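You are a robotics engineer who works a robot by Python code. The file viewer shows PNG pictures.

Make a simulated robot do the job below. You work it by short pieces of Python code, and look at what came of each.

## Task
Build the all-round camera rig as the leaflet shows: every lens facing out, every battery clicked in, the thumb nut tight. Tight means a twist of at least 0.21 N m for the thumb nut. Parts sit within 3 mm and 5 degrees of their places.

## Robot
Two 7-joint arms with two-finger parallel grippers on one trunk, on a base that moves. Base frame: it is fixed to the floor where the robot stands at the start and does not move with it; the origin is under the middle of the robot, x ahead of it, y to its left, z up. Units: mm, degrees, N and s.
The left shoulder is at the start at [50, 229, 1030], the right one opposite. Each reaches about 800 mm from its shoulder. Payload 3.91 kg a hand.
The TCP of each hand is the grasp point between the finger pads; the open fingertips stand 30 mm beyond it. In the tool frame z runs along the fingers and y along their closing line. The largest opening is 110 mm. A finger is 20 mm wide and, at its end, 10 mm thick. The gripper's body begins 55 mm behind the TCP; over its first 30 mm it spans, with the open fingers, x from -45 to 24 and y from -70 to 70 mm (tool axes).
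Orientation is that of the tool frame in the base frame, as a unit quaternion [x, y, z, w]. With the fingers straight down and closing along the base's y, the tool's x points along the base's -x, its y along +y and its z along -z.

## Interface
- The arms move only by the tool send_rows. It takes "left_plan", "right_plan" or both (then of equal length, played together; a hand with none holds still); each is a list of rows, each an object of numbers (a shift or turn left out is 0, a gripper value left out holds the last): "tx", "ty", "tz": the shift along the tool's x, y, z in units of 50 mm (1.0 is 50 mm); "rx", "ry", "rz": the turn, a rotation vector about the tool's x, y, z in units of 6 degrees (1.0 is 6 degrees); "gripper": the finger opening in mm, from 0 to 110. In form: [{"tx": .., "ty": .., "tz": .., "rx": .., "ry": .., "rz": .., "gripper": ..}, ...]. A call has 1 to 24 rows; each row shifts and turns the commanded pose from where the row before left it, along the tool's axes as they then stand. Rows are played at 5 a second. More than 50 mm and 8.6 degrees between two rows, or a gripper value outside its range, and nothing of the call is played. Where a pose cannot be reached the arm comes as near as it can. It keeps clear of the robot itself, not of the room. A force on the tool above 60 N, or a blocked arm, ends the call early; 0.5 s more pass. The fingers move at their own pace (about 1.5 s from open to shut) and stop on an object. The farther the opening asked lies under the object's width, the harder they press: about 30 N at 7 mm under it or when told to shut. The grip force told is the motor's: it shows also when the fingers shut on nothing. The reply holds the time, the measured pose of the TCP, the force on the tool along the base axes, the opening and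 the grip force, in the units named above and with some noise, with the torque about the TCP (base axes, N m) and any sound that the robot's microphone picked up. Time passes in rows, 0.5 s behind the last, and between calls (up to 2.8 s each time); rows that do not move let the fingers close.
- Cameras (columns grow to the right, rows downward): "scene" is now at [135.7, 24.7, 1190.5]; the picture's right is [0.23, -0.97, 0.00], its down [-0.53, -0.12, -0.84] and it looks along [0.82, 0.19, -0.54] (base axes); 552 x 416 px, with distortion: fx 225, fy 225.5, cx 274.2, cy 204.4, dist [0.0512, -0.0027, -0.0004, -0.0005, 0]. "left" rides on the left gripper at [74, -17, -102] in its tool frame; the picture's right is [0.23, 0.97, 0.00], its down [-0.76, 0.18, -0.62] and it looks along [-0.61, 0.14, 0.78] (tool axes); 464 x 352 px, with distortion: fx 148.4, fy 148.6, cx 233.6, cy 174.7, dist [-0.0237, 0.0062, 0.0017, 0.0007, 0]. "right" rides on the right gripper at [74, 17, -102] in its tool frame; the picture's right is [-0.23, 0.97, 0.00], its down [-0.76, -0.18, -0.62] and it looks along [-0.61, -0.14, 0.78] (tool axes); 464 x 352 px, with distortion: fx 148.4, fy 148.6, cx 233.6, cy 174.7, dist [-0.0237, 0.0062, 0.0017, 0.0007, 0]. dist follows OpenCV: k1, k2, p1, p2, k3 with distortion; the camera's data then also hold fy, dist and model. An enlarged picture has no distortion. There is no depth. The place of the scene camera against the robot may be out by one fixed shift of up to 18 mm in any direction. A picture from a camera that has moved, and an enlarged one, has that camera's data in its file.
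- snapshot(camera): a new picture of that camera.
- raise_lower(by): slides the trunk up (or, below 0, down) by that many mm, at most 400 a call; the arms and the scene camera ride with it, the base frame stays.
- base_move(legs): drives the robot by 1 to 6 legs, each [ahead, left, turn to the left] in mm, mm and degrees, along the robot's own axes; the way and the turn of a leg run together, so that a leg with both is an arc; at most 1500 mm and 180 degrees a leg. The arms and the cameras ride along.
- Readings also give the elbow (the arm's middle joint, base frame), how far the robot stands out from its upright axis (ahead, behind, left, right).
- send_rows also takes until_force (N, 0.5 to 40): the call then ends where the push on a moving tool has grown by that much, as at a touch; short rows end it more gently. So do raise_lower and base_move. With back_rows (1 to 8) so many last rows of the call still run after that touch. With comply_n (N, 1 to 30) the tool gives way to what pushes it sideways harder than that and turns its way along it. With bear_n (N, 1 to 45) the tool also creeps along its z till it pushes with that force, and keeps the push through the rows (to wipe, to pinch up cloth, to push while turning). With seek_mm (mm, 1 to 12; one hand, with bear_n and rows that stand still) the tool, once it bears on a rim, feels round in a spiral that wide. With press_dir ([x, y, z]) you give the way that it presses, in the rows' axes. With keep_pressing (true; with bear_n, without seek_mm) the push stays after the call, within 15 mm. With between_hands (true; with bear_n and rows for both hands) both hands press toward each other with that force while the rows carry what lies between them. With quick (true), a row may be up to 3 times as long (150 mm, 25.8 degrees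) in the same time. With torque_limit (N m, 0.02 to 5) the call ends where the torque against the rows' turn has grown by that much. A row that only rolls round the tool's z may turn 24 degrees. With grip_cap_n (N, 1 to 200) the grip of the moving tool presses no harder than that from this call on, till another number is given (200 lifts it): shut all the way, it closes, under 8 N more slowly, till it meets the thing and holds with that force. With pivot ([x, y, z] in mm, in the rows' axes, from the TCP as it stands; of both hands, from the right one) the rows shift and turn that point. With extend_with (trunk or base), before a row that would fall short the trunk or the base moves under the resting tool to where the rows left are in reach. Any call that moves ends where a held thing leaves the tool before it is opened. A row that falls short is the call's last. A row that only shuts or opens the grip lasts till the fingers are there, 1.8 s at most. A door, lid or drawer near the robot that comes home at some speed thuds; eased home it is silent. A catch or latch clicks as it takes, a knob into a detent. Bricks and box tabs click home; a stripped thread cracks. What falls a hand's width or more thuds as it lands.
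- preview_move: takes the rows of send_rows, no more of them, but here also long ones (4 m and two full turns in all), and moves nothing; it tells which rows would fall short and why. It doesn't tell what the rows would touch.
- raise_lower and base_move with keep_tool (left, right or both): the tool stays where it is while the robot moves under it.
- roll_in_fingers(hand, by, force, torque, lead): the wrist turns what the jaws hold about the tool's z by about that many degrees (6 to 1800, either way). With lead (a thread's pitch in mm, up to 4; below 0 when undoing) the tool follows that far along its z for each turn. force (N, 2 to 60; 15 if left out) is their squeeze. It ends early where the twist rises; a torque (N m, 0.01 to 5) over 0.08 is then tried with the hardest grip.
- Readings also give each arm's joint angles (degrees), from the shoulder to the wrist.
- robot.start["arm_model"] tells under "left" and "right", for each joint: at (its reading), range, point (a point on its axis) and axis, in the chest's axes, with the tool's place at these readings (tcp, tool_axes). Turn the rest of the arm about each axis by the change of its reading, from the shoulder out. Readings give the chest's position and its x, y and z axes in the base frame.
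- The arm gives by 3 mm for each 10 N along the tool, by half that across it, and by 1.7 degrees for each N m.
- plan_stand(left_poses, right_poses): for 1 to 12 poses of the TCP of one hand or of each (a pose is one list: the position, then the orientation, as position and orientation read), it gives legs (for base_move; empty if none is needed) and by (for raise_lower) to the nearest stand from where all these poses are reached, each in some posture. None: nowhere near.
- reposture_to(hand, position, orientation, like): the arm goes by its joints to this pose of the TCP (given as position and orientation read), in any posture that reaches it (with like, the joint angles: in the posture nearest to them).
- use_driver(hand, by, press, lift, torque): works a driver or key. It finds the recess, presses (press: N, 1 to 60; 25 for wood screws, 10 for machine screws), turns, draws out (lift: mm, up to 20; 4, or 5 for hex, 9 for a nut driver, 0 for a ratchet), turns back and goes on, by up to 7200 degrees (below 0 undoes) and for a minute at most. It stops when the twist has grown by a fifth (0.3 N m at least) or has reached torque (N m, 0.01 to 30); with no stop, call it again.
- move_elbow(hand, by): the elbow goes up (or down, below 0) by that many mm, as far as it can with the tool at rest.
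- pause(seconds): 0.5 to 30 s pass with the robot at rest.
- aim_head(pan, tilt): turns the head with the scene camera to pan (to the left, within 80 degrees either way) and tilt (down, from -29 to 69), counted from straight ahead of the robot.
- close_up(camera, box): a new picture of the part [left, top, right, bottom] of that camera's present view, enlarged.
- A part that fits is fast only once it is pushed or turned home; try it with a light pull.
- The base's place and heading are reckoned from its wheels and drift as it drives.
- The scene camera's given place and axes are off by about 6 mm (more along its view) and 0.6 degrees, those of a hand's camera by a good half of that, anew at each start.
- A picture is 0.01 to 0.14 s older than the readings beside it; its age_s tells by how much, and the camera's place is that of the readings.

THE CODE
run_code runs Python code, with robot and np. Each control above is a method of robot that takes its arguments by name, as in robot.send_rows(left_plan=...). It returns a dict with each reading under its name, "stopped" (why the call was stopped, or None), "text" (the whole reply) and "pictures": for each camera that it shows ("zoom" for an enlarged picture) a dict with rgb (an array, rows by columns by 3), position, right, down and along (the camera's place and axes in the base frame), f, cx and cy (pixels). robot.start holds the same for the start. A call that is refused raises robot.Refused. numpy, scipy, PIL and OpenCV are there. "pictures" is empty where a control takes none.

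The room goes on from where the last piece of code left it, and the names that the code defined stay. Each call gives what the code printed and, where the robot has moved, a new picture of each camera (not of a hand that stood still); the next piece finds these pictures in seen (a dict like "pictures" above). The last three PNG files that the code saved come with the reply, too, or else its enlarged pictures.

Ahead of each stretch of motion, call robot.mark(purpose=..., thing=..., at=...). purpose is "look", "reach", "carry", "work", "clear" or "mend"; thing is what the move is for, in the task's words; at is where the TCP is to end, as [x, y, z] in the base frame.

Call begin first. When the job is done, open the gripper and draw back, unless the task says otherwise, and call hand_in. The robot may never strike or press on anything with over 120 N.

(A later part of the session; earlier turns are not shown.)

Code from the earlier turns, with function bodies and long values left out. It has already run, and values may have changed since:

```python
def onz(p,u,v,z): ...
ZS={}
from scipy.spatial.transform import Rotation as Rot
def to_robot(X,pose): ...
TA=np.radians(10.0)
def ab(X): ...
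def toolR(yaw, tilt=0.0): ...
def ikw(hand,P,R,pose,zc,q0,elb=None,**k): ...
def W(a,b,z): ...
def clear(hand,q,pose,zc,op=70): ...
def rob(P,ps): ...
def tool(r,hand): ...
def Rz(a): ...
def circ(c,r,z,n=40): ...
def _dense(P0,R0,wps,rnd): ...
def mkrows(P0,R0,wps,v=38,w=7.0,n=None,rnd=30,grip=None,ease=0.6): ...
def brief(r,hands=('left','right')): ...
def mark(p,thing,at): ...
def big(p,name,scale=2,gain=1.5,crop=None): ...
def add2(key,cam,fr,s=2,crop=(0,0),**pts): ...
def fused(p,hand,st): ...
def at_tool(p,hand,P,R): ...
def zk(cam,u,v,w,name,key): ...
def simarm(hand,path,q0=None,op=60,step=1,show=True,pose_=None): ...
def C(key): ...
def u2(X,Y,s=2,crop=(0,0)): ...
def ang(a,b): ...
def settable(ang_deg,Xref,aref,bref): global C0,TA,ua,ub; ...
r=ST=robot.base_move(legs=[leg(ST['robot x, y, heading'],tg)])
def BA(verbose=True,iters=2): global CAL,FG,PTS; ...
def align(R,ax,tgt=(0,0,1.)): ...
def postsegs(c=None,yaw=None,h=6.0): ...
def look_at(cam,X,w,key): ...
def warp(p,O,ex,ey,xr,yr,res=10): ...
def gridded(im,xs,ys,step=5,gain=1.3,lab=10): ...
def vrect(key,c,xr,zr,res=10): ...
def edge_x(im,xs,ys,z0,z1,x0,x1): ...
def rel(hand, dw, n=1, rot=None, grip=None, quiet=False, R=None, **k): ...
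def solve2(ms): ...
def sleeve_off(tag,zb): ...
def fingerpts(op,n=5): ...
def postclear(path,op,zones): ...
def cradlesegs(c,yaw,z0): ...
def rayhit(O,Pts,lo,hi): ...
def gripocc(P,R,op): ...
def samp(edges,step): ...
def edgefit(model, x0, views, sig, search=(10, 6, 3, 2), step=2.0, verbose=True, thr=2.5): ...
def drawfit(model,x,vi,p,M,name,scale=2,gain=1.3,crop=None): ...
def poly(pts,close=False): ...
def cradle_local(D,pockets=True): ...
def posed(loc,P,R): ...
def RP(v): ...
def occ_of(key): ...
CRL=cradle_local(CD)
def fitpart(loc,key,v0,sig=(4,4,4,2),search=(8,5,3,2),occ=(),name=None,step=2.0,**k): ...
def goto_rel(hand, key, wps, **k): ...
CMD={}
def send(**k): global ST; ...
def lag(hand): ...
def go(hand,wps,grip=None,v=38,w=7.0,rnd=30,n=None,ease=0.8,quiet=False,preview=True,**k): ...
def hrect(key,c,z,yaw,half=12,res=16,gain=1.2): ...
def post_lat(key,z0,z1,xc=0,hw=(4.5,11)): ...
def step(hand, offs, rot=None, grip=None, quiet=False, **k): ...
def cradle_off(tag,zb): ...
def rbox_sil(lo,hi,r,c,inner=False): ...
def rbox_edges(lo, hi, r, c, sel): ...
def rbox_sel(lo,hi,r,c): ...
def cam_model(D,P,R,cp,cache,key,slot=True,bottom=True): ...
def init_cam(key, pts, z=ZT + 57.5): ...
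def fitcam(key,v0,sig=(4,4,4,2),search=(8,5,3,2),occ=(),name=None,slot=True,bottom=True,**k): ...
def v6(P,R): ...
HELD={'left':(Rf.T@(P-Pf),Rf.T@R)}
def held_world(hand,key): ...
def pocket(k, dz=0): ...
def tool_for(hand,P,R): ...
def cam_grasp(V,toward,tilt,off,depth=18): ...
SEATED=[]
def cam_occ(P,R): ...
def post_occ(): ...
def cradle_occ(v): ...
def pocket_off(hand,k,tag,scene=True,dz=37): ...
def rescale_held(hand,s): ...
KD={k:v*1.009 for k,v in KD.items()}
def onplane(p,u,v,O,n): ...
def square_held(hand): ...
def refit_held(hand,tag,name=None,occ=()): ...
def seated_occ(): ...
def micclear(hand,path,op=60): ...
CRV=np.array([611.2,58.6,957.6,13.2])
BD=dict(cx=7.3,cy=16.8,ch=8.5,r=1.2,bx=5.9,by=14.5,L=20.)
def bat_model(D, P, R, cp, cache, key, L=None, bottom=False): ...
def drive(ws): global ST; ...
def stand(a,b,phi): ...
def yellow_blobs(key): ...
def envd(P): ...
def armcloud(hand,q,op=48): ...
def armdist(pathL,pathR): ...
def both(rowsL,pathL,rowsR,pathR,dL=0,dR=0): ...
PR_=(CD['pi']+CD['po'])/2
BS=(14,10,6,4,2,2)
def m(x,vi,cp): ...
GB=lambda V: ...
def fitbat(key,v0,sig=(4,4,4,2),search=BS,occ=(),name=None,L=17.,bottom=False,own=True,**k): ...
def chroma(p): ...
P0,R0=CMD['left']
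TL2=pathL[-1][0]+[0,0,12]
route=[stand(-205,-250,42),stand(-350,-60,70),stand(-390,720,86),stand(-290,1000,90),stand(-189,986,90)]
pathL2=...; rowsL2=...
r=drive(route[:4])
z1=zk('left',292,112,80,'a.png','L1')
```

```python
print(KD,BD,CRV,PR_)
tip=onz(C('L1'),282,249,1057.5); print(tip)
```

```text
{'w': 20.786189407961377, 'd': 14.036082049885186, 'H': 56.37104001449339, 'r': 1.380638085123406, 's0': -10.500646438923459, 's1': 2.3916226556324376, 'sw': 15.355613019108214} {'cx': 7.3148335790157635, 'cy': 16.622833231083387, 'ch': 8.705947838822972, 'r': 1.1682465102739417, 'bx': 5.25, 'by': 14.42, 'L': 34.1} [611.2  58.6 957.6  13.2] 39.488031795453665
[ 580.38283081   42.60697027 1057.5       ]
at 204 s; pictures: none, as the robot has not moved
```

```python
best=None
for yaw in (6,10,14):
    CRV=np.array([tip[0],tip[1],957.6,yaw])
    v=fitpart(CRL,'L1',CRV,sig=(5,5,3,5),search=(14,10,6,3,2),occ=post_occ()+seated_occ(),name='a.png')
CRV=v.copy()
vs=fitpart(CRL,'S1',CRV,sig=(5,5,3,5),search=(14,10,6,3,2),occ=post_occ()+seated_occ(),name='b.png')
vr=fitpart(CRL,'R1',CRV,sig=(5,5,3,5),search=(14,10,6,3,2),occ=post_occ()+seated_occ(),name='c.png')
```

```text
n [282] rms 0.5
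L1 [581.63  43.42 958.68  11.45] +- [0.08 0.1  0.33 0.05]
n [317] rms 0.46
L1 [581.63  43.39 958.82  11.45] +- [0.08 0.1  0.32 0.04]
n [315] rms 0.46
L1 [581.57  43.36 958.9   11.45] +- [0.09 0.1  0.34 0.04]
n [342] rms 0.44
S1 [579.82  47.16 958.81  11.47] +- [0.31 0.18 0.33 0.07]
n [300] rms 0.42
R1 [581.24  40.78 957.97  11.88] +- [0.15 0.24 0.22 0.06]
at 204 s; pictures: a.png, b.png, c.png
```

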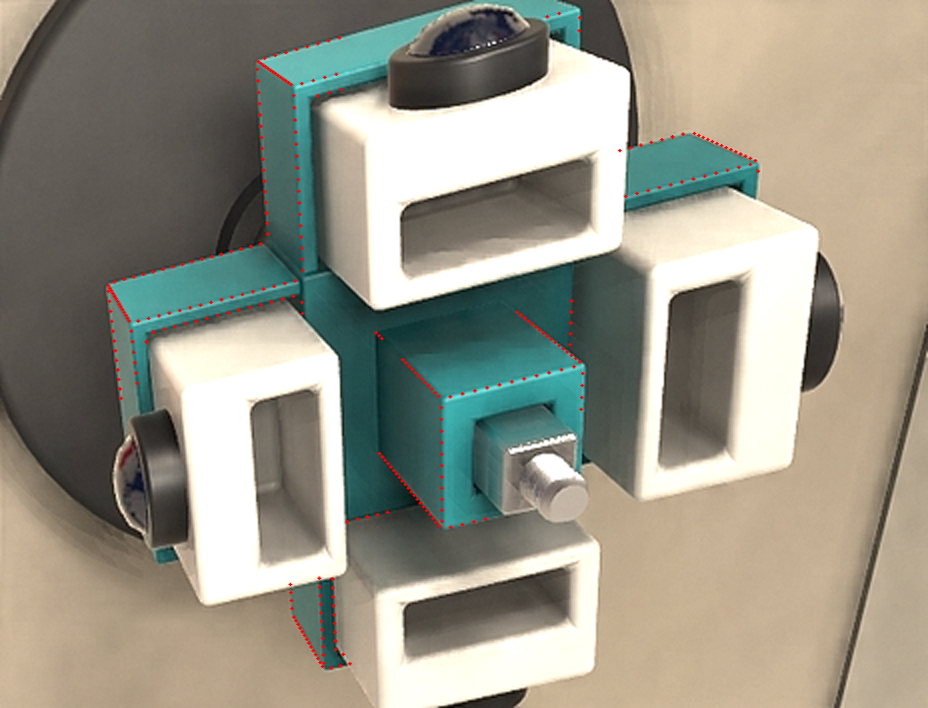

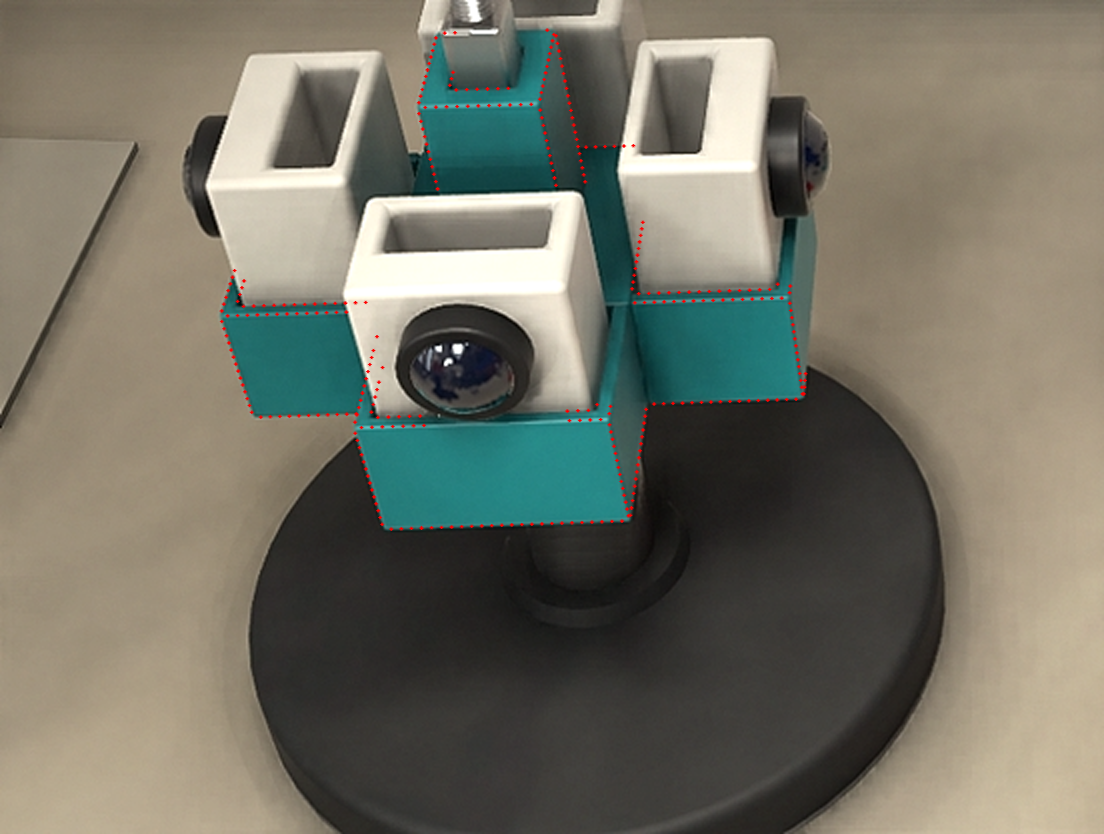

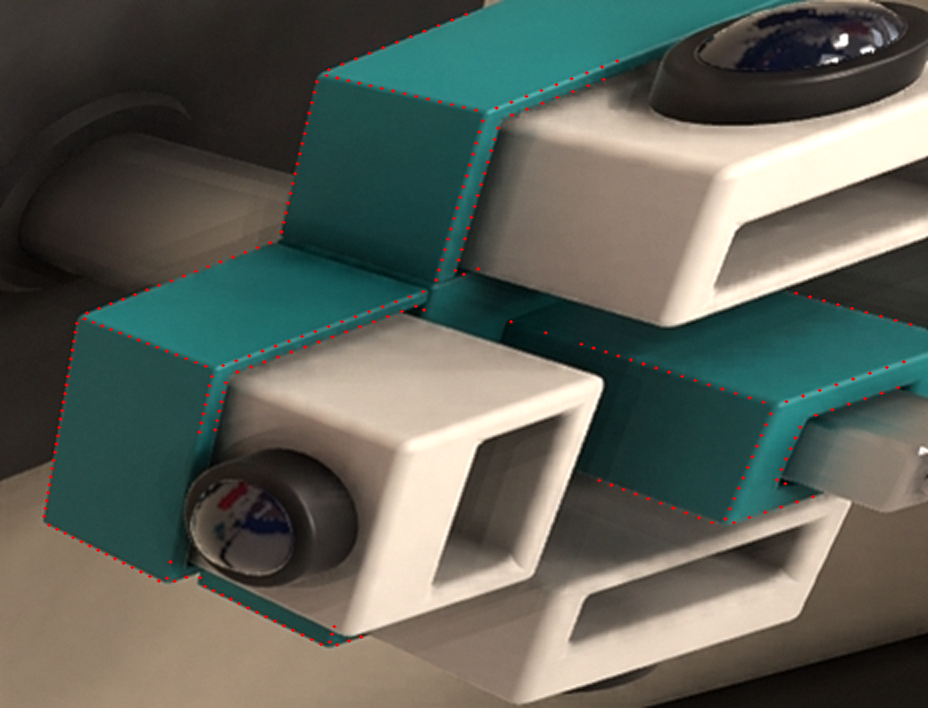

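```python
CRV=np.array([581.4,43.0,958.2,11.5]); settable(7.2,CRV,289,865); POST=CRV[:2].copy(); MIC=W(112,772,1050)
ps=ST['robot x, y, heading']; zc=ST['chest position'][2]
print(ab(ps[:2]), ps[2]-np.degrees(TA)+90)
SR=PR_-4.05
def slot(k,dz=0):  # pose of a seated battery (cap-top centre), raised by dz
    R=Rz(CRV[3]+90*k); return CRV[:3]+R@[SR,0,4+KD['H']+BD['ch']+dz],R
AZ={('left',0):0,('left',1):-90,('right',2):0,('right',3):90,('left',2):0,('right',0):0}
for h in ('left','right'):
    R=CMD[h][1]; print(h,'az now',np.degrees(np.arctan2(-R[1,0],-R[0,0])).round(1), HELD[h][0].round(2), Rot.from_matrix(HELD[h][1]).as_euler('xyz',degrees=True).round(2))
for name,p in (('here',ps),('stand',stand(-189,986,90))):
    for (h,k),az in AZ.items():
        for dz in (0,60):
            P=slot(k,dz)[0]+[0,0,22.7]; q,e=ikw(h,P,toolR(CRV[3]+az),p,zc,ST[h+'_joint angles'])
            print(name,h,k,dz,q.round().astype(int),round(e,1),*clear(h,q,p,zc,40))
```

```text
[-275.7 1017.2    0. ] 91.6
left az now -14.9 [-0.09  0.16 22.99] [180.     0.19 180.  ]
right az now -1.8 [-0.12  0.28 22.48] [ 1.8e+02 -3.0e-02  1.8e+02]
here left 0 0 [  98   16 -105   54  103  -84   39] 0.0 {'wall': (167, 160), 'leaf1': (201, 130), 'leaf2': (100, 158)} [  67.  710. 1265.]
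here left 0 60 [ 103   16 -103   52  105  -90   38] 0.0 {'wall': (167, 160), 'leaf1': (204, 153), 'leaf2': (108, 192)} [  63.  714. 1293.]
here left 1 0 [  98   28 -102   71   99  -85  -45] 0.0 {'wall': (180, 198), 'leaf1': (117, 114), 'leaf2': (96, 150)} [  45.  652. 1264.]
here left 1 60 [102  27 -99  69 101 -91 -46] 0.0 {'wall': (180, 198), 'leaf1': (132, 141), 'leaf2': (120, 186)} [  43.  654. 1289.]
here right 2 0 [ 91 -21 -90  32  91 -90  50] 6.8 {'wall': (242, 235), 'leaf1': (181, 222), 'leaf2': (138, 201)} [  59. 1107. 1236.]
here right 2 60 [ 98 -21 -90  31  97 -94  50] 9.5 {'wall': (244, 237), 'leaf1': (186, 251), 'leaf2': (157, 233)} [  56. 1107. 1271.]
here right 3 0 [ 91 -21 -90  23  91 -90 -49] 9.0 {'wall': (183, 200), 'leaf1': (243, 261), 'leaf2': (170, 210)} [  59. 1107. 1236.]
here right 3 60 [ 98 -21 -90  22  95 -94 -49] 12.0 {'wall': (185, 203), 'leaf1': (247, 287), 'leaf2': (178, 241)} [  57. 1107. 1268.]
here left 2 0 [ 101   27 -106   80  102  -82   54] 0.0 {'wall': (238, 230), 'leaf1': (177, 132), 'leaf2': (131, 194)} [  45.  655. 1280.]
here left 2 60 [ 106   27 -103   79  105  -88   52] 0.0 {'wall': (238, 230), 'leaf1': (181, 161), 'leaf2': (149, 224)} [  39.  657. 1307.]
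here right 0 0 [ 91 -21 -90  24  90 -85  42] 51.0 {'wall': (203, 204), 'leaf1': (215, 256), 'leaf2': (141, 208)} [  59. 1107. 1235.]
here right 0 60 [ 97 -21 -90  23  95 -90  42] 53.8 {'wall': (205, 206), 'leaf1': (217, 280), 'leaf2': (154, 236)} [  57. 1107. 1266.]
stand left 0 0 [ 102   28 -106   85  101  -81   60] 0.0 {'wall': (167, 160), 'leaf1': (201, 91), 'leaf2': (100, 153)} [ 139.  629. 1283.]
stand left 0 60 [ 107   28 -103   84  106  -87   58] 0.0 {'wall': (167, 160), 'leaf1': (204, 120), 'leaf2': (108, 187)} [ 133.  631. 1311.]
stand left 1 0 [ 100   37 -102   98   97  -83  -27] 0.0 {'wall': (180, 198), 'leaf1': (117, 85), 'leaf2': (96, 150)} [ 116.  584. 1272.]
stand left 1 60 [104  37 -97  96 102 -91 -27] 0.0 {'wall': (180, 198), 'leaf1': (132, 110), 'leaf2': (120, 186)} [ 112.  585. 1292.]
stand right 2 0 [ 97  -8 -97  69  99 -85  72] 0.0 {'wall': (238, 230), 'leaf1': (177, 217), 'leaf2': (131, 194)} [ 164. 1154. 1263.]
stand right 2 60 [103  -8 -94  68 104 -90  71] 0.0 {'wall': (238, 230), 'leaf1': (181, 246), 'leaf2': (149, 224)} [ 158. 1153. 1297.]
stand right 3 0 [ 95  -4 -95  66  97 -87 -25] 0.0 {'wall': (177, 192), 'leaf1': (238, 257), 'leaf2': (163, 201)} [ 168. 1174. 1254.]
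stand right 3 60 [100  -4 -92  64 100 -92 -26] 0.0 {'wall': (177, 192), 'leaf1': (241, 283), 'leaf2': (169, 230)} [ 164. 1172. 1284.]
stand left 2 0 [ 104   34 -106  104  100  -80   72] 0.0 {'wall': (238, 230), 'leaf1': (177, 101), 'leaf2': (131, 190)} [ 123.  601. 1289.]
stand left 2 60 [ 110   34 -103  102  106  -85   70] 0.0 {'wall': (238, 230), 'leaf1': (181, 133), 'leaf2': (149, 221)} [ 115.  602. 1319.]
stand right 0 0 [ 95 -16 -98  43 100 -87  54] 0.0 {'wall': (167, 160), 'leaf1': (196, 239), 'leaf2': (100, 158)} [ 152. 1108. 1252.]
stand right 0 60 [101 -17 -96  40 104 -92  53] 0.0 {'wall': (167, 160), 'leaf1': (204, 266), 'leaf2': (109, 192)} [ 146. 1104. 1283.]
at 204 s; pictures: none, as the robot has not moved
```

```python
tg=stand(-189,986,90)
mark('carry','batteries',rob(to_robot(CMD['left'][0],ps),tg)*[1,1,0]+[0,0,1229])
r=drive([tg])
look_at('left',CRV[:3]+[0,0,45],110,'L2'); look_at('scene',CRV[:3]+[0,0,45],92,'S2')
v=fitpart(CRL,'L2',CRV,sig=(5,5,3,5),search=(14,10,6,3,2),occ=post_occ()+seated_occ(),name='a.png')
vs=fitpart(CRL,'S2',CRV,sig=(5,5,3,5),search=(14,10,6,3,2),occ=post_occ()+seated_occ(),name='b.png')
```

```text
[[87.2, 30.0, -1.6]]
t 205.4 stopped: None
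  left [633.8, -52.0, 1227.1] F [0.5, -0.4, -0.3] T [0.04, -0.01, -0.04] open 32.9 grip 29.9 q [114, 7, -95, 62, 112, -100, 32] elb [425, 152, 1360]
  right [511.3, -341.6, 1199.7] F [0.0, -0.7, 0.0] T [-0.01, 0.0, 0.0] open 32.9 grip 29.8 q [116, 62, -89, 118, 113, -105, 70] elb [384, -596, 1304]
  | stops so far: 1
at [123.2, -138.5, 7.2] [-188.3  987.6    0. ] phi 90.0
n [402] rms 0.48
L2 [583.32  42.8  957.87  11.34] +- [0.03 0.07 0.35 0.05]
n [292] rms 0.45
S2 [581.56  47.01 958.09  11.45] +- [0.29 0.16 0.37 0.06]
at 205 s; pictures: scene, right, left, a.png, b.png
```

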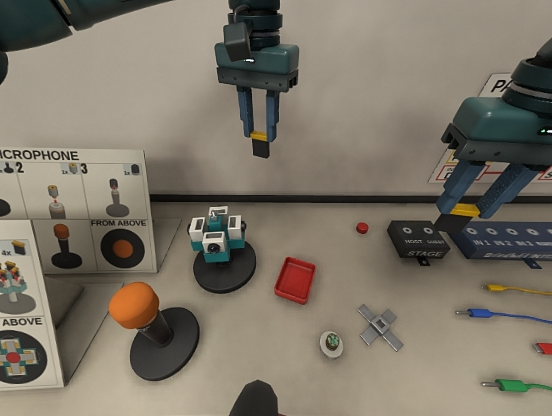

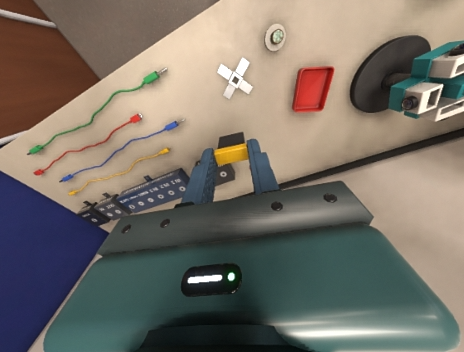

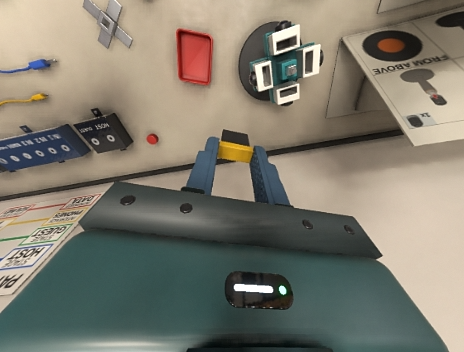

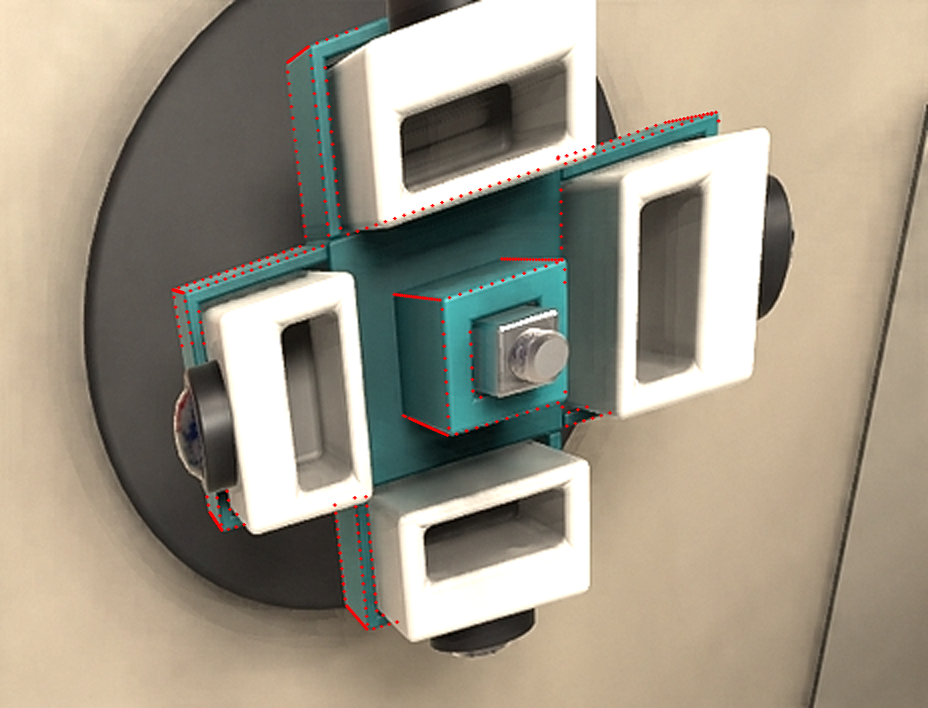

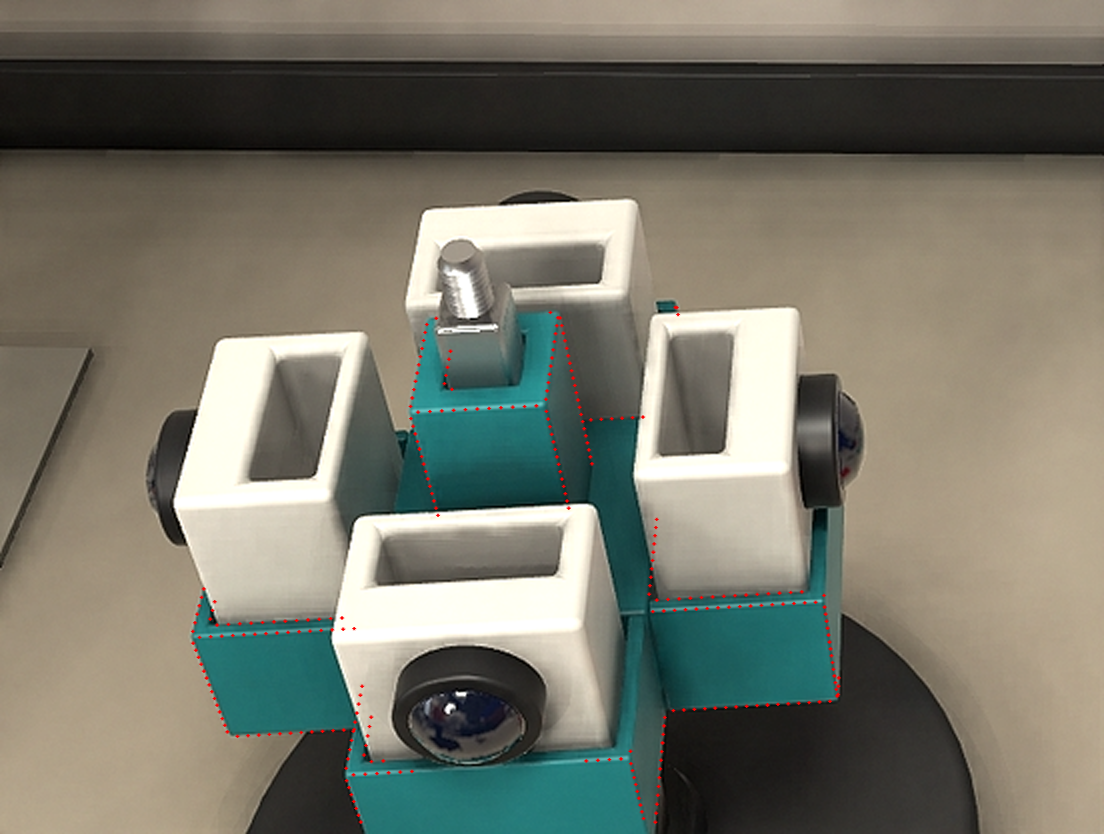

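```python
CRV=np.array([583.3,42.9,957.9,11.4]); settable(7.1,CRV,289,865); POST=CRV[:2].copy(); MIC=W(112,772,1050)
print(BS)
def measure_held(hand,key,name=None):
    P,R=tool(ST,hand); look_at(hand,P+R@[0,0,40],78,key)
    Ph,Rh=held_world(hand,key)
    x=fitbat(key,v6(Ph,Rh),sig=(2,2,2,1,3,3),L=BD['L'],bottom=True,name=name,verbose=False)
    Pf,Rf=ZS[key]['tool']; Pb,Rb=RP(x); t=Rf.T@(Pb-Pf); Rt=Rf.T@Rb
    print(hand,'cap top',t.round(2),'tip',(t+Rt@[0,0,-42.8]).round(2),'rot',np.degrees(Rot.from_matrix(Rt@HELD[hand][1].T).as_rotvec()).round(2),'was',HELD[hand][0].round(2))
    return t,Rt
hl=measure_held('left','HL','a.png'); hr=measure_held('right','HR','b.png')
```

```text
(14, 10, 6, 4, 2, 2)
HL [634.14, -52.15, 1205.19, -16.9, -1.25, 0.43] +- [0.21 0.13 0.3  0.2  0.24 0.15]
left cap top [-0.11  0.57 23.19] tip [-0.21 -0.58 65.97] rot [1.53 0.05 0.45] was [-0.09  0.16 22.99]
HR [511.59, -340.91, 1176.43, -2.76, 0.91, 0.18] +- [0.18 0.19 0.32 0.22 0.27 0.11]
right cap top [-0.4  -0.23 23.04] tip [-0.34  0.34 65.83] rot [-0.77  0.05 -0.54] was [-0.12  0.28 22.48]
at 205 s; pictures: a.png, b.png
```

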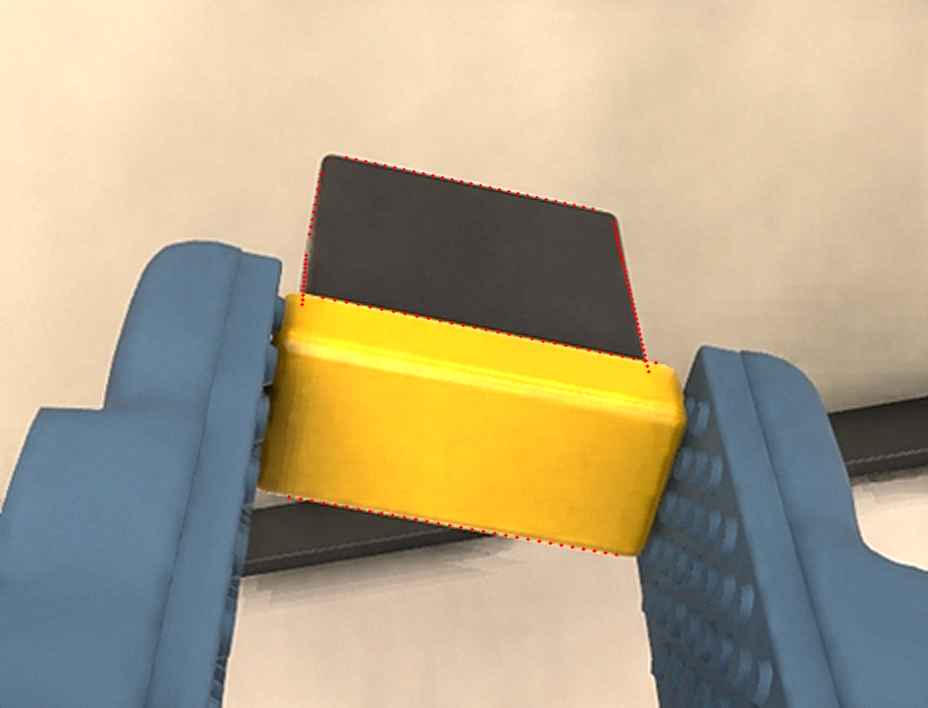

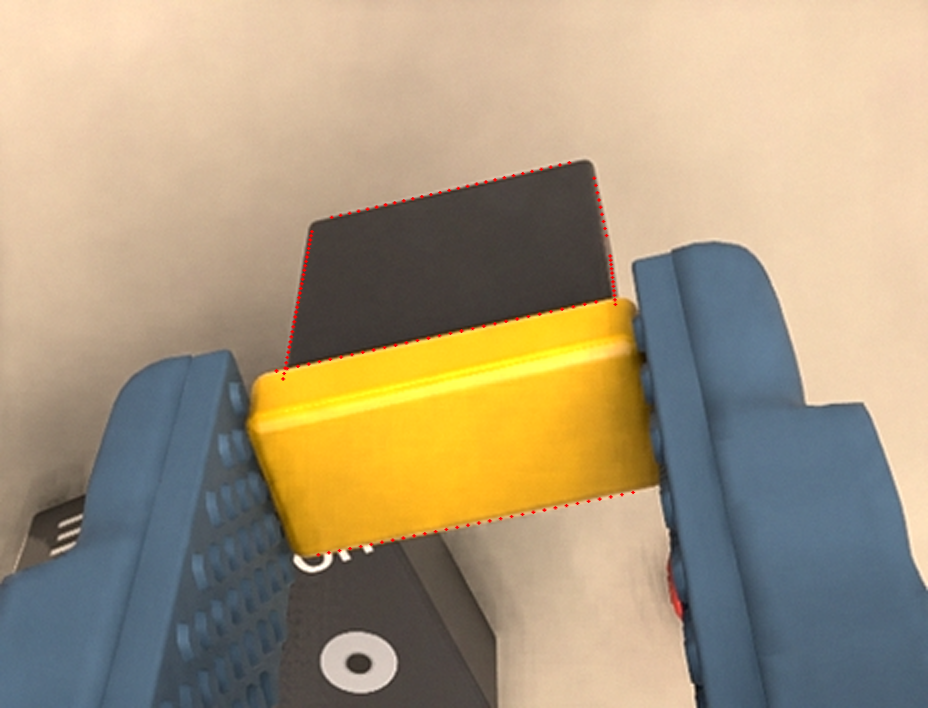

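```python
Rb0=np.diag([-1.,1,-1])
HELD['left']=(np.array([-0.15,-0.2,23.1]),Rb0.copy()); HELD['right']=(np.array([-0.3,0.2,23.0]),Rb0.copy())
def bat_tool(hand,k,dz,az):
    P,_=slot(k,dz); return tool_for(hand,P,Rz(CRV[3]+az))
Pt,Rt=bat_tool('left',0,BD['L']+8,0); print(Pt,np.allclose(Rt,toolR(CRV[3])))
wps=[(Pt+[0,0,30],Rt),(Pt,Rt)]
rows,path=mkrows(*CMD['left'],wps,v=32,w=7,rnd=25,ease=1.8); print(len(rows)); simarm('left',path,op=33,step=3)
print([np.round(p-np.r_[CRV[:2],0]).astype(int).tolist() for p,_ in path])
mark('carry','battery',bat_tool('left',0,0,0)[0])
r=send(left_plan=rows); brief(r,('left',)); print(lag('left'))
```

```text
[ 617.85230891   50.07099275 1092.17698785] True
10
left [ 327.2  961.1 1222.7] [ 114    9  -95   63  112 -100   33] 0.0 {'wall': (146, 157), 'leaf1': (334, 185), 'leaf2': (252, 271)} [ 143.  731. 1356.]
left [ 326.   922.1 1183. ] [112  17 -98  73 110 -95  44] 0.0 {'wall': (157, 158), 'leaf1': (281, 157), 'leaf2': (200, 249)} [ 141.  688. 1342.]
left [ 324.4  869.4 1127.5] [ 109   26 -103   82  107  -88   58] 0.0 {'wall': (167, 160), 'leaf1': (213, 129), 'leaf2': (121, 202)} [ 132.  638. 1320.]
left [ 324.2  862.2 1092.2] [ 106   28 -104   84  105  -85   58] 0.0 {'wall': (168, 160), 'leaf1': (201, 114), 'leaf2': (105, 177)} [ 133.  631. 1304.]
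[[50, -91, 1223], [48, -82, 1214], [46, -69, 1201], [44, -52, 1183], [41, -32, 1163], [38, -13, 1143], [36, 0, 1128], [35, 7, 1111], [35, 7, 1098], [35, 7, 1092]]
t 207.7 stopped: None
  left [618.8, 50.0, 1094.6] F [0.1, 1.2, 0.5] T [-0.01, -0.03, -0.03] open 32.9 grip 29.8 q [105, 28, -103, 85, 104, -86, 59] elb [404, 258, 1303]
  | left joints allow a turn about the tool's z of: [230.0, -130.0]
  | stops so far: 1
(array([ 0.9, -0.1,  2.4]), array([-0.02,  0.23, -0.15]))
at 208 s; pictures: scene, left
```

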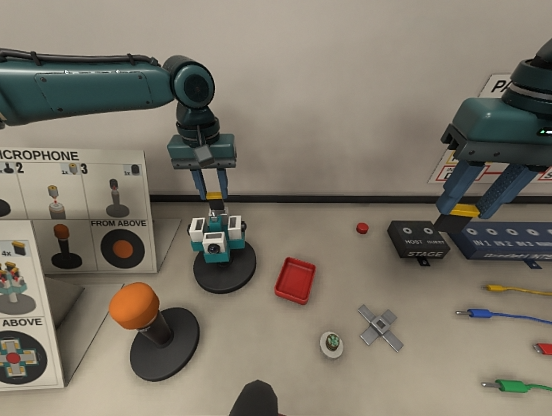

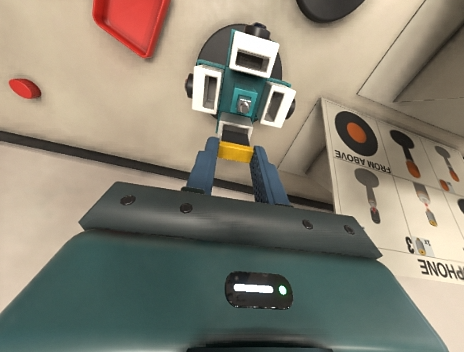

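```python
def bat_occ(P,R): return [(P,R,[-BD['cx'],-BD['cy'],-BD['ch']],[BD['cx'],BD['cy'],0]),(P,R,[-BD['bx'],-BD['by'],-BD['ch']-BD['L']],[BD['bx'],BD['by'],-BD['ch']])]
BATS=[]
def bats_occ(d=np.zeros(3)): return [o for k in BATS for o in bat_occ(slot(k)[0]+d,slot(k)[1])]
def slot_off(hand,k,tag,scene=True):
    global CRV
    kw='w'+tag; kn='n'+tag
    look_at(hand,CRV[:3]+[0,0,45],170,kw); Ph,Rh=held_world(hand,kw)
    vc=fitpart(CRL,kw,[*CRV,0,0],sig=(4,4,4,2,.5,.5),occ=bat_occ(Ph,Rh)+post_occ()+seated_occ()+bats_occ(),verbose=False)
    Pc,Rc=RP(vc); Rk=Rc@Rz(90*k)
    tip=Ph+Rh@[0,0,-BD['ch']-BD['L']]
    print(' by cradle: tip radial,tang,z over camera top',(Rk.T@(tip-Pc)-[SR,0,4+KD['H']]).round(2),'rot',np.degrees(Rot.from_matrix(Rh@Rc.T).as_rotvec()).round(2))
    look_at(hand,slot(k,-8)[0],78,kn); Ph,Rh=held_world(hand,kn); dP=ZS[kn]['tool'][0]-ZS[kw]['tool'][0]
    oc=[o for j in SEATED if j!=k for o in cam_occ(*pocket(j,4))]+post_occ()+cradle_occ(vc)+bats_occ()
    vk=fitcam(kn,v6(Pc+Rk@[PR_,0,4]+dP,Rk),sig=(1.5,1.5,.5,1.5,1,1),occ=oc+bat_occ(Ph,Rh),search=(8,5,3,2),name='a.png',bottom=False,verbose=False)
    vb=fitbat(kn,v6(Ph,Rh),sig=(.5,.5,.3,.5,1,1),L=BD['L'],bottom=True,search=(5,3,2,2),name='b.png',verbose=False)
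    Pk,Rkk=RP(vk); Pb,Rb=RP(vb); S=Pk+Rkk@[-4.05,0,KD['H']]
    for nm,(P_,R_) in (('held',(Ph,Rh)),('fit',(Pb,Rb))):
        tip=P_+R_@[0,0,-BD['ch']-BD['L']]; d=tip-S
        print(' by camera,',nm,': radial,tang,z',(Rk.T@d).round(2),'base',d.round(2),'yaw',((v6(P_,R_)[3]-vk[3]+90)%180-90).round(2))
    if scene:
        ks='s'+tag; look_at('scene',slot(k,-8)[0],92,ks); big(C(ks),'c.png')
    return d,vc,vk
d,vc,vk=slot_off('left',0,'0a')
```

```text
w0a [ 5.8251e+02  4.3060e+01  9.5743e+02  1.1250e+01 -1.1000e-01 -2.0000e-01] +- [0.06 0.11 0.37 0.06 0.13 0.09]
 by cradle: tip radial,tang,z over camera top [ 1.62 -0.55 10.72] rot [ 0.13  0.42 -0.04]
n0a [621.99, 50.54, 961.82, 11.77, -0.25, -0.1] +- [0.26 0.2  0.21 0.26 0.21 0.27]
n0a [618.74, 50.13, 1071.39, 11.16, -0.38, -0.07] +- [0.07 0.1  0.13 0.16 0.17 0.1 ]
 by camera, held : radial,tang,z [ 0.79 -0.26 10.45] base [ 0.79 -0.08 10.45] yaw -0.56
 by camera, fit : radial,tang,z [ 0.86 -0.31 10.39] base [ 0.87 -0.12 10.4 ] yaw -0.61
at 208 s; pictures: a.png, b.png, c.png
```

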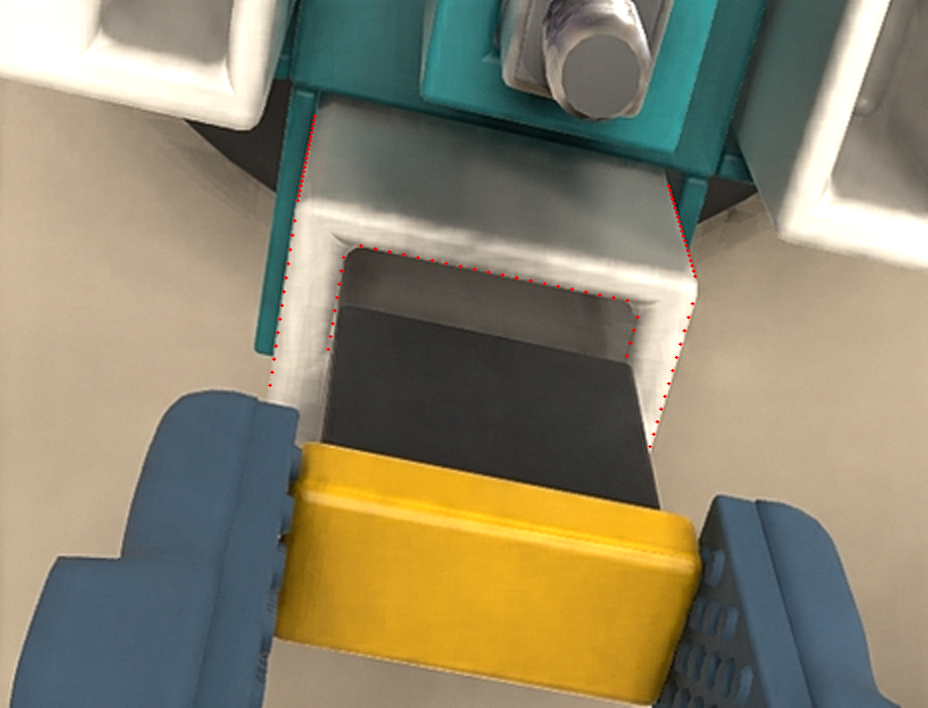

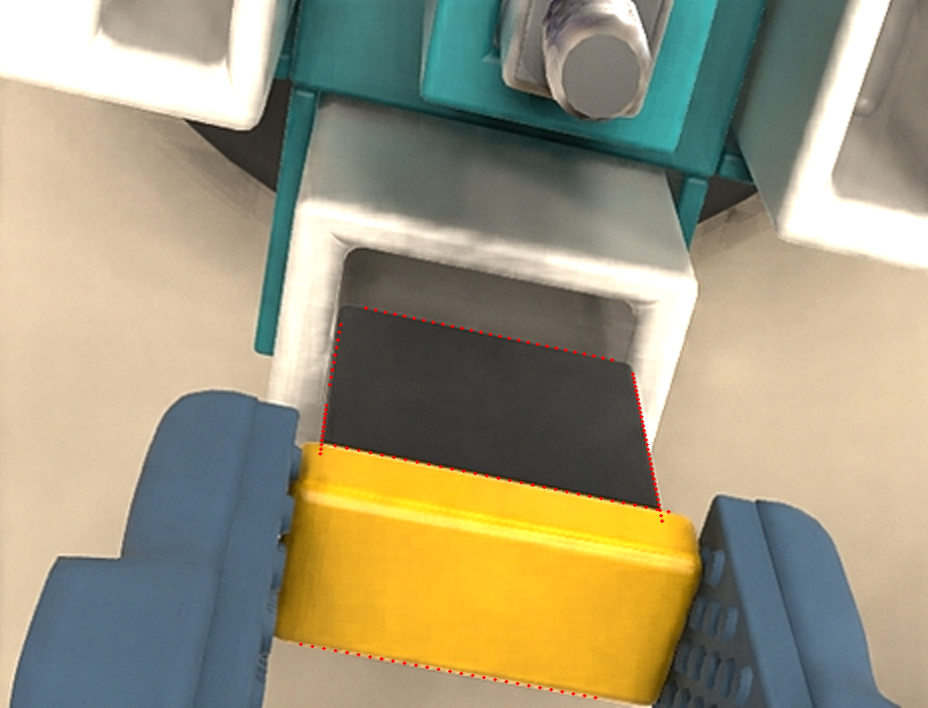

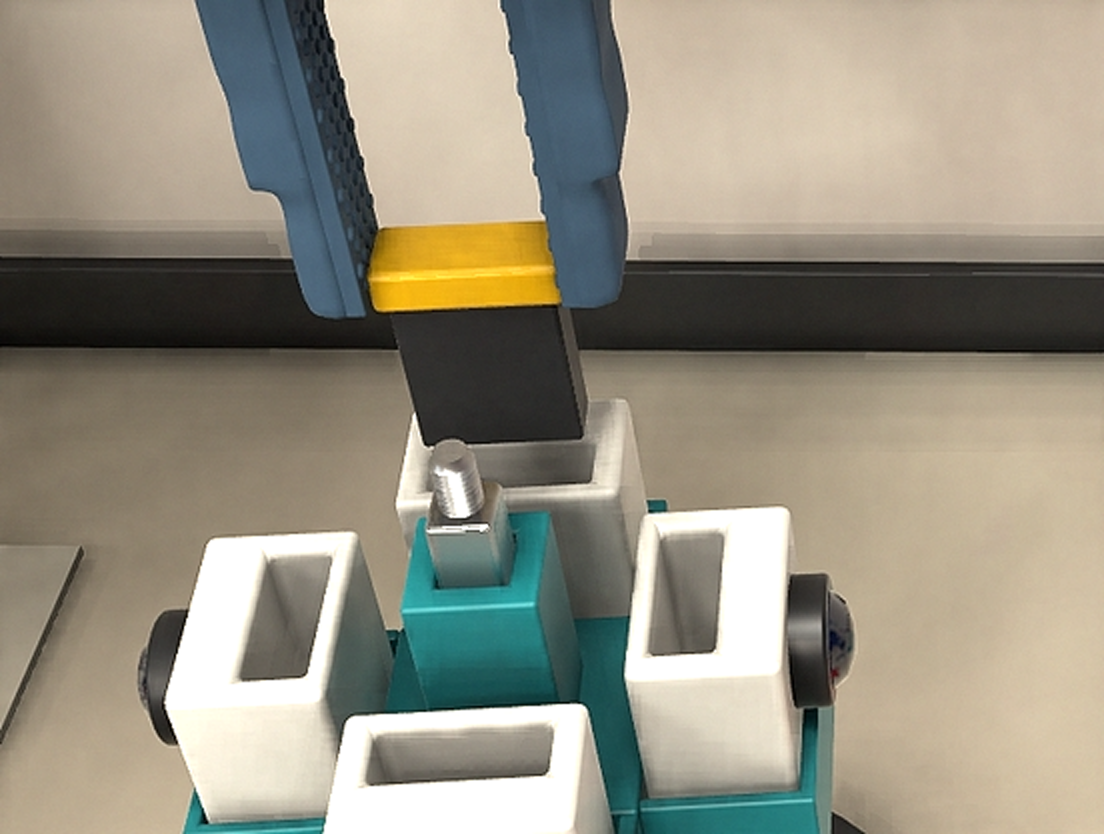

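```python
cx,cy=-0.55,0.1
z0=CMD['left'][0][2]
offs=[[cx,cy,-z] for z in (3,6,9,13,18,23,28,33,37,40,42,43.5)]
mark('work','battery',CMD['left'][0]+[cx,cy,-42.2])
r=step('left',offs,until_force=5,comply_n=2)
print('dz',tool(ST,'left')[0][2]-z0)
```

```text
t 209.2 stopped: stopped in row 6 (left hand): the force on the tool changed by as much as was asked; the commanded pose now lies on the row's line, as far along as the tool got
  left [618.9, 50.6, 1084.7] F [-0.5, 0.1, 0.1] T [0.04, 0.0, -0.03] open 32.9 grip 29.4 q [104, 28, -103, 85, 103, -85, 59] elb [406, 259, 1295]
  | left joints allow a turn about the tool's z of: [230.0, -130.0]
  | stops so far: 1
  | stopped in row 6 (left hand): the force on the tool changed by as much as was asked; the commanded pose now lies on the row's line, as far along as the tool got
  lag [0. 0. 0.] [0. 0. 0.]
dz -7.476988093316095
at 209 s; pictures: scene, left
```

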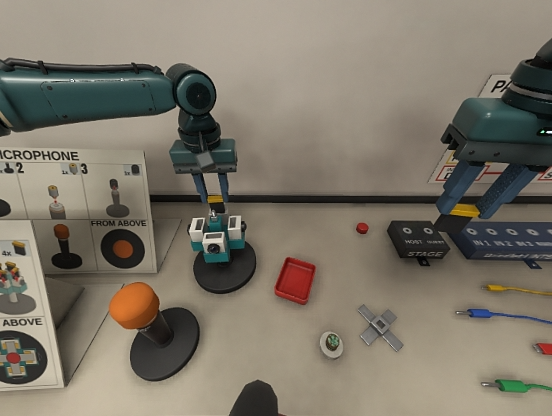

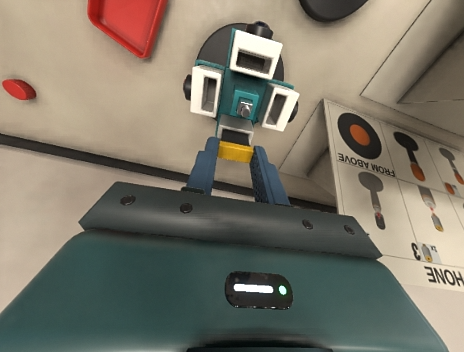

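```python
d,vc,vk=slot_off('left',0,'0b'); print(ZS['n0b']['tool'][0])
```

```text
w0b [ 5.8256e+02  4.4100e+01  9.5761e+02  1.1050e+01 -2.0000e-02 -1.8000e-01] +- [0.06 0.11 0.37 0.06 0.13 0.09]
 by cradle: tip radial,tang,z over camera top [ 1.26 -0.84  0.68] rot [0.15 0.4  0.23]
n0b [622.22, 51.28, 961.81, 10.94, 0.05, -0.72] +- [0.28 0.2  0.22 0.26 0.21 0.29]
n0b [618.79, 50.27, 1061.46, 11.38, -0.32, 1.64] +- [0.07 0.11 0.13 0.15 0.18 0.09]
 by camera, held : radial,tang,z [ 0.97 -0.32  0.64] base [ 1.01 -0.13  0.64] yaw 0.34
 by camera, fit : radial,tang,z [-0.05 -0.42  0.54] base [ 0.03 -0.43  0.54] yaw 0.44
[ 618.60285332   50.34664642 1084.6786021 ]
at 209 s; pictures: a.png, b.png, c.png
```

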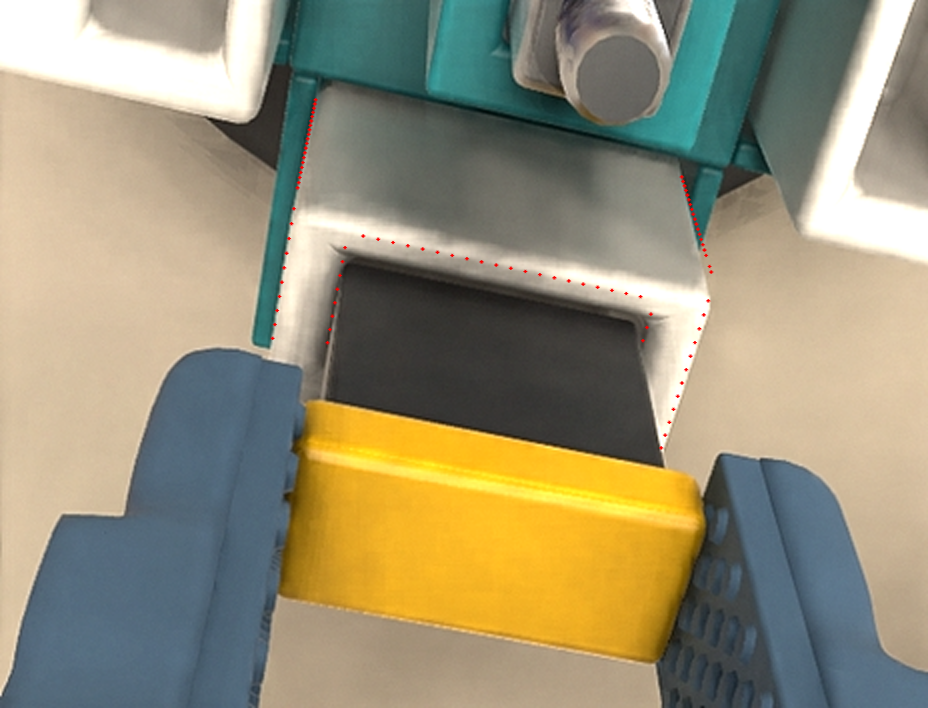

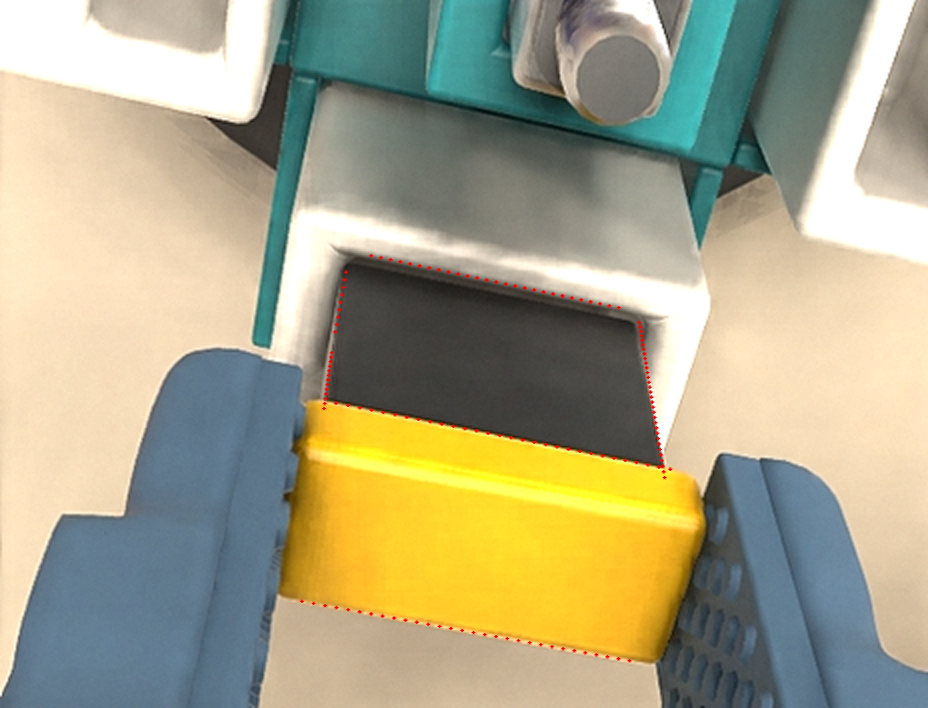

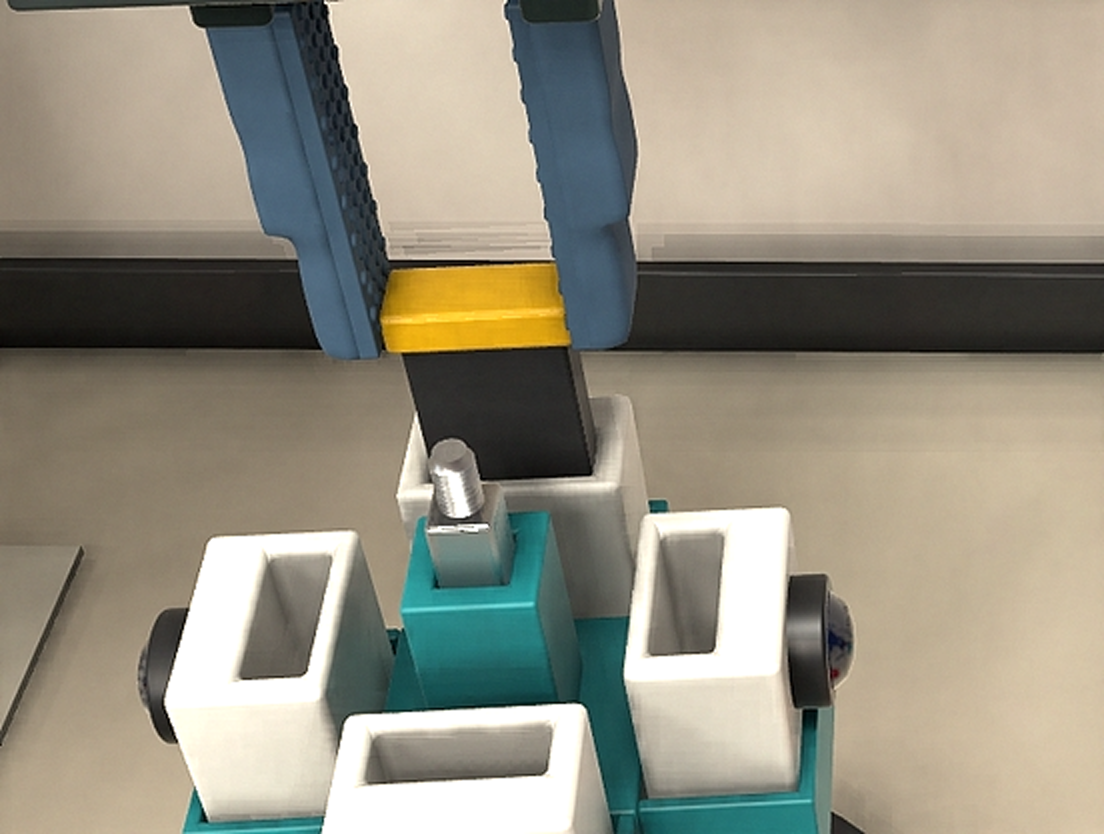

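```python
u=Rz(CRV[3])@[-1.7,0.2,0]
z0=CMD['left'][0][2]
offs=[u+[0,0,-z] for z in (0.5,2,4,7,11,16,21,26,30,33,35,36.5)]
r=step('left',offs,until_force=5,comply_n=2)
print('dz',tool(ST,'left')[0][2]-z0)
```

```text
t 211.4 stopped: stopped in row 9 (left hand): the force on the tool changed by as much as was asked; the commanded pose now lies on the row's line, as far along as the tool got
  left [616.5, 49.6, 1064.6] F [-0.1, -0.4, -0.8] T [-0.01, 0.0, 0.06] open 32.9 grip 30.3 q [102, 28, -103, 86, 101, -84, 60] elb [407, 260, 1289]
  | left joints allow a turn about the tool's z of: [230.0, -110.0]
  | stops so far: 1
  | stopped in row 9 (left hand): the force on the tool changed by as much as was asked; the commanded pose now lies on the row's line, as far along as the tool got
  lag [0. 0. 0.] [0. 0. 0.]
dz -20.100000000000136
at 211 s; pictures: scene, left
```

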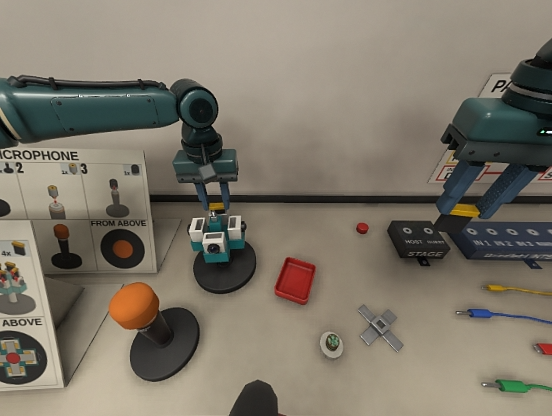

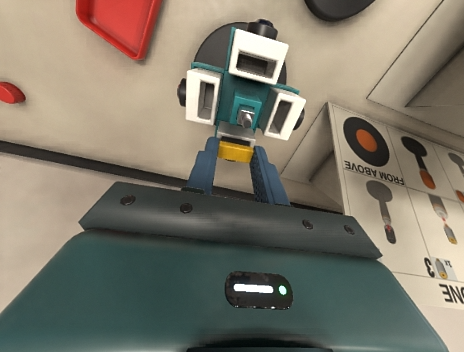

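```python
d,vc,vk=slot_off('left',0,'0c'); print(ZS['n0c']['tool'][0])
```

```text
w0c [ 5.8245e+02  4.3210e+01  9.5756e+02  1.0980e+01 -1.0000e-02 -1.8000e-01] +- [0.06 0.09 0.3  0.05 0.11 0.08]
 by cradle: tip radial,tang,z over camera top [ -0.55  -0.7  -19.2 ] rot [0.13 0.48 0.26]
n0c [621.53, 50.47, 961.81, 11.26, -0.0, 0.01] +- [0.36 0.19 0.21 0.27 0.2  0.36]
n0c [616.92, 49.29, 1041.54, 11.35, 0.02, 0.46] +- [0.08 0.12 0.13 0.17 0.22 0.43]
 by camera, held : radial,tang,z [ -0.99  -0.33 -19.35] base [ -0.85  -0.51 -19.35] yaw -0.02
 by camera, fit : radial,tang,z [ -1.1   -0.17 -19.45] base [ -0.99  -0.38 -19.45] yaw 0.09
[ 616.86965015   49.1989991  1064.74150026]
at 211 s; pictures: a.png, b.png, c.png
```

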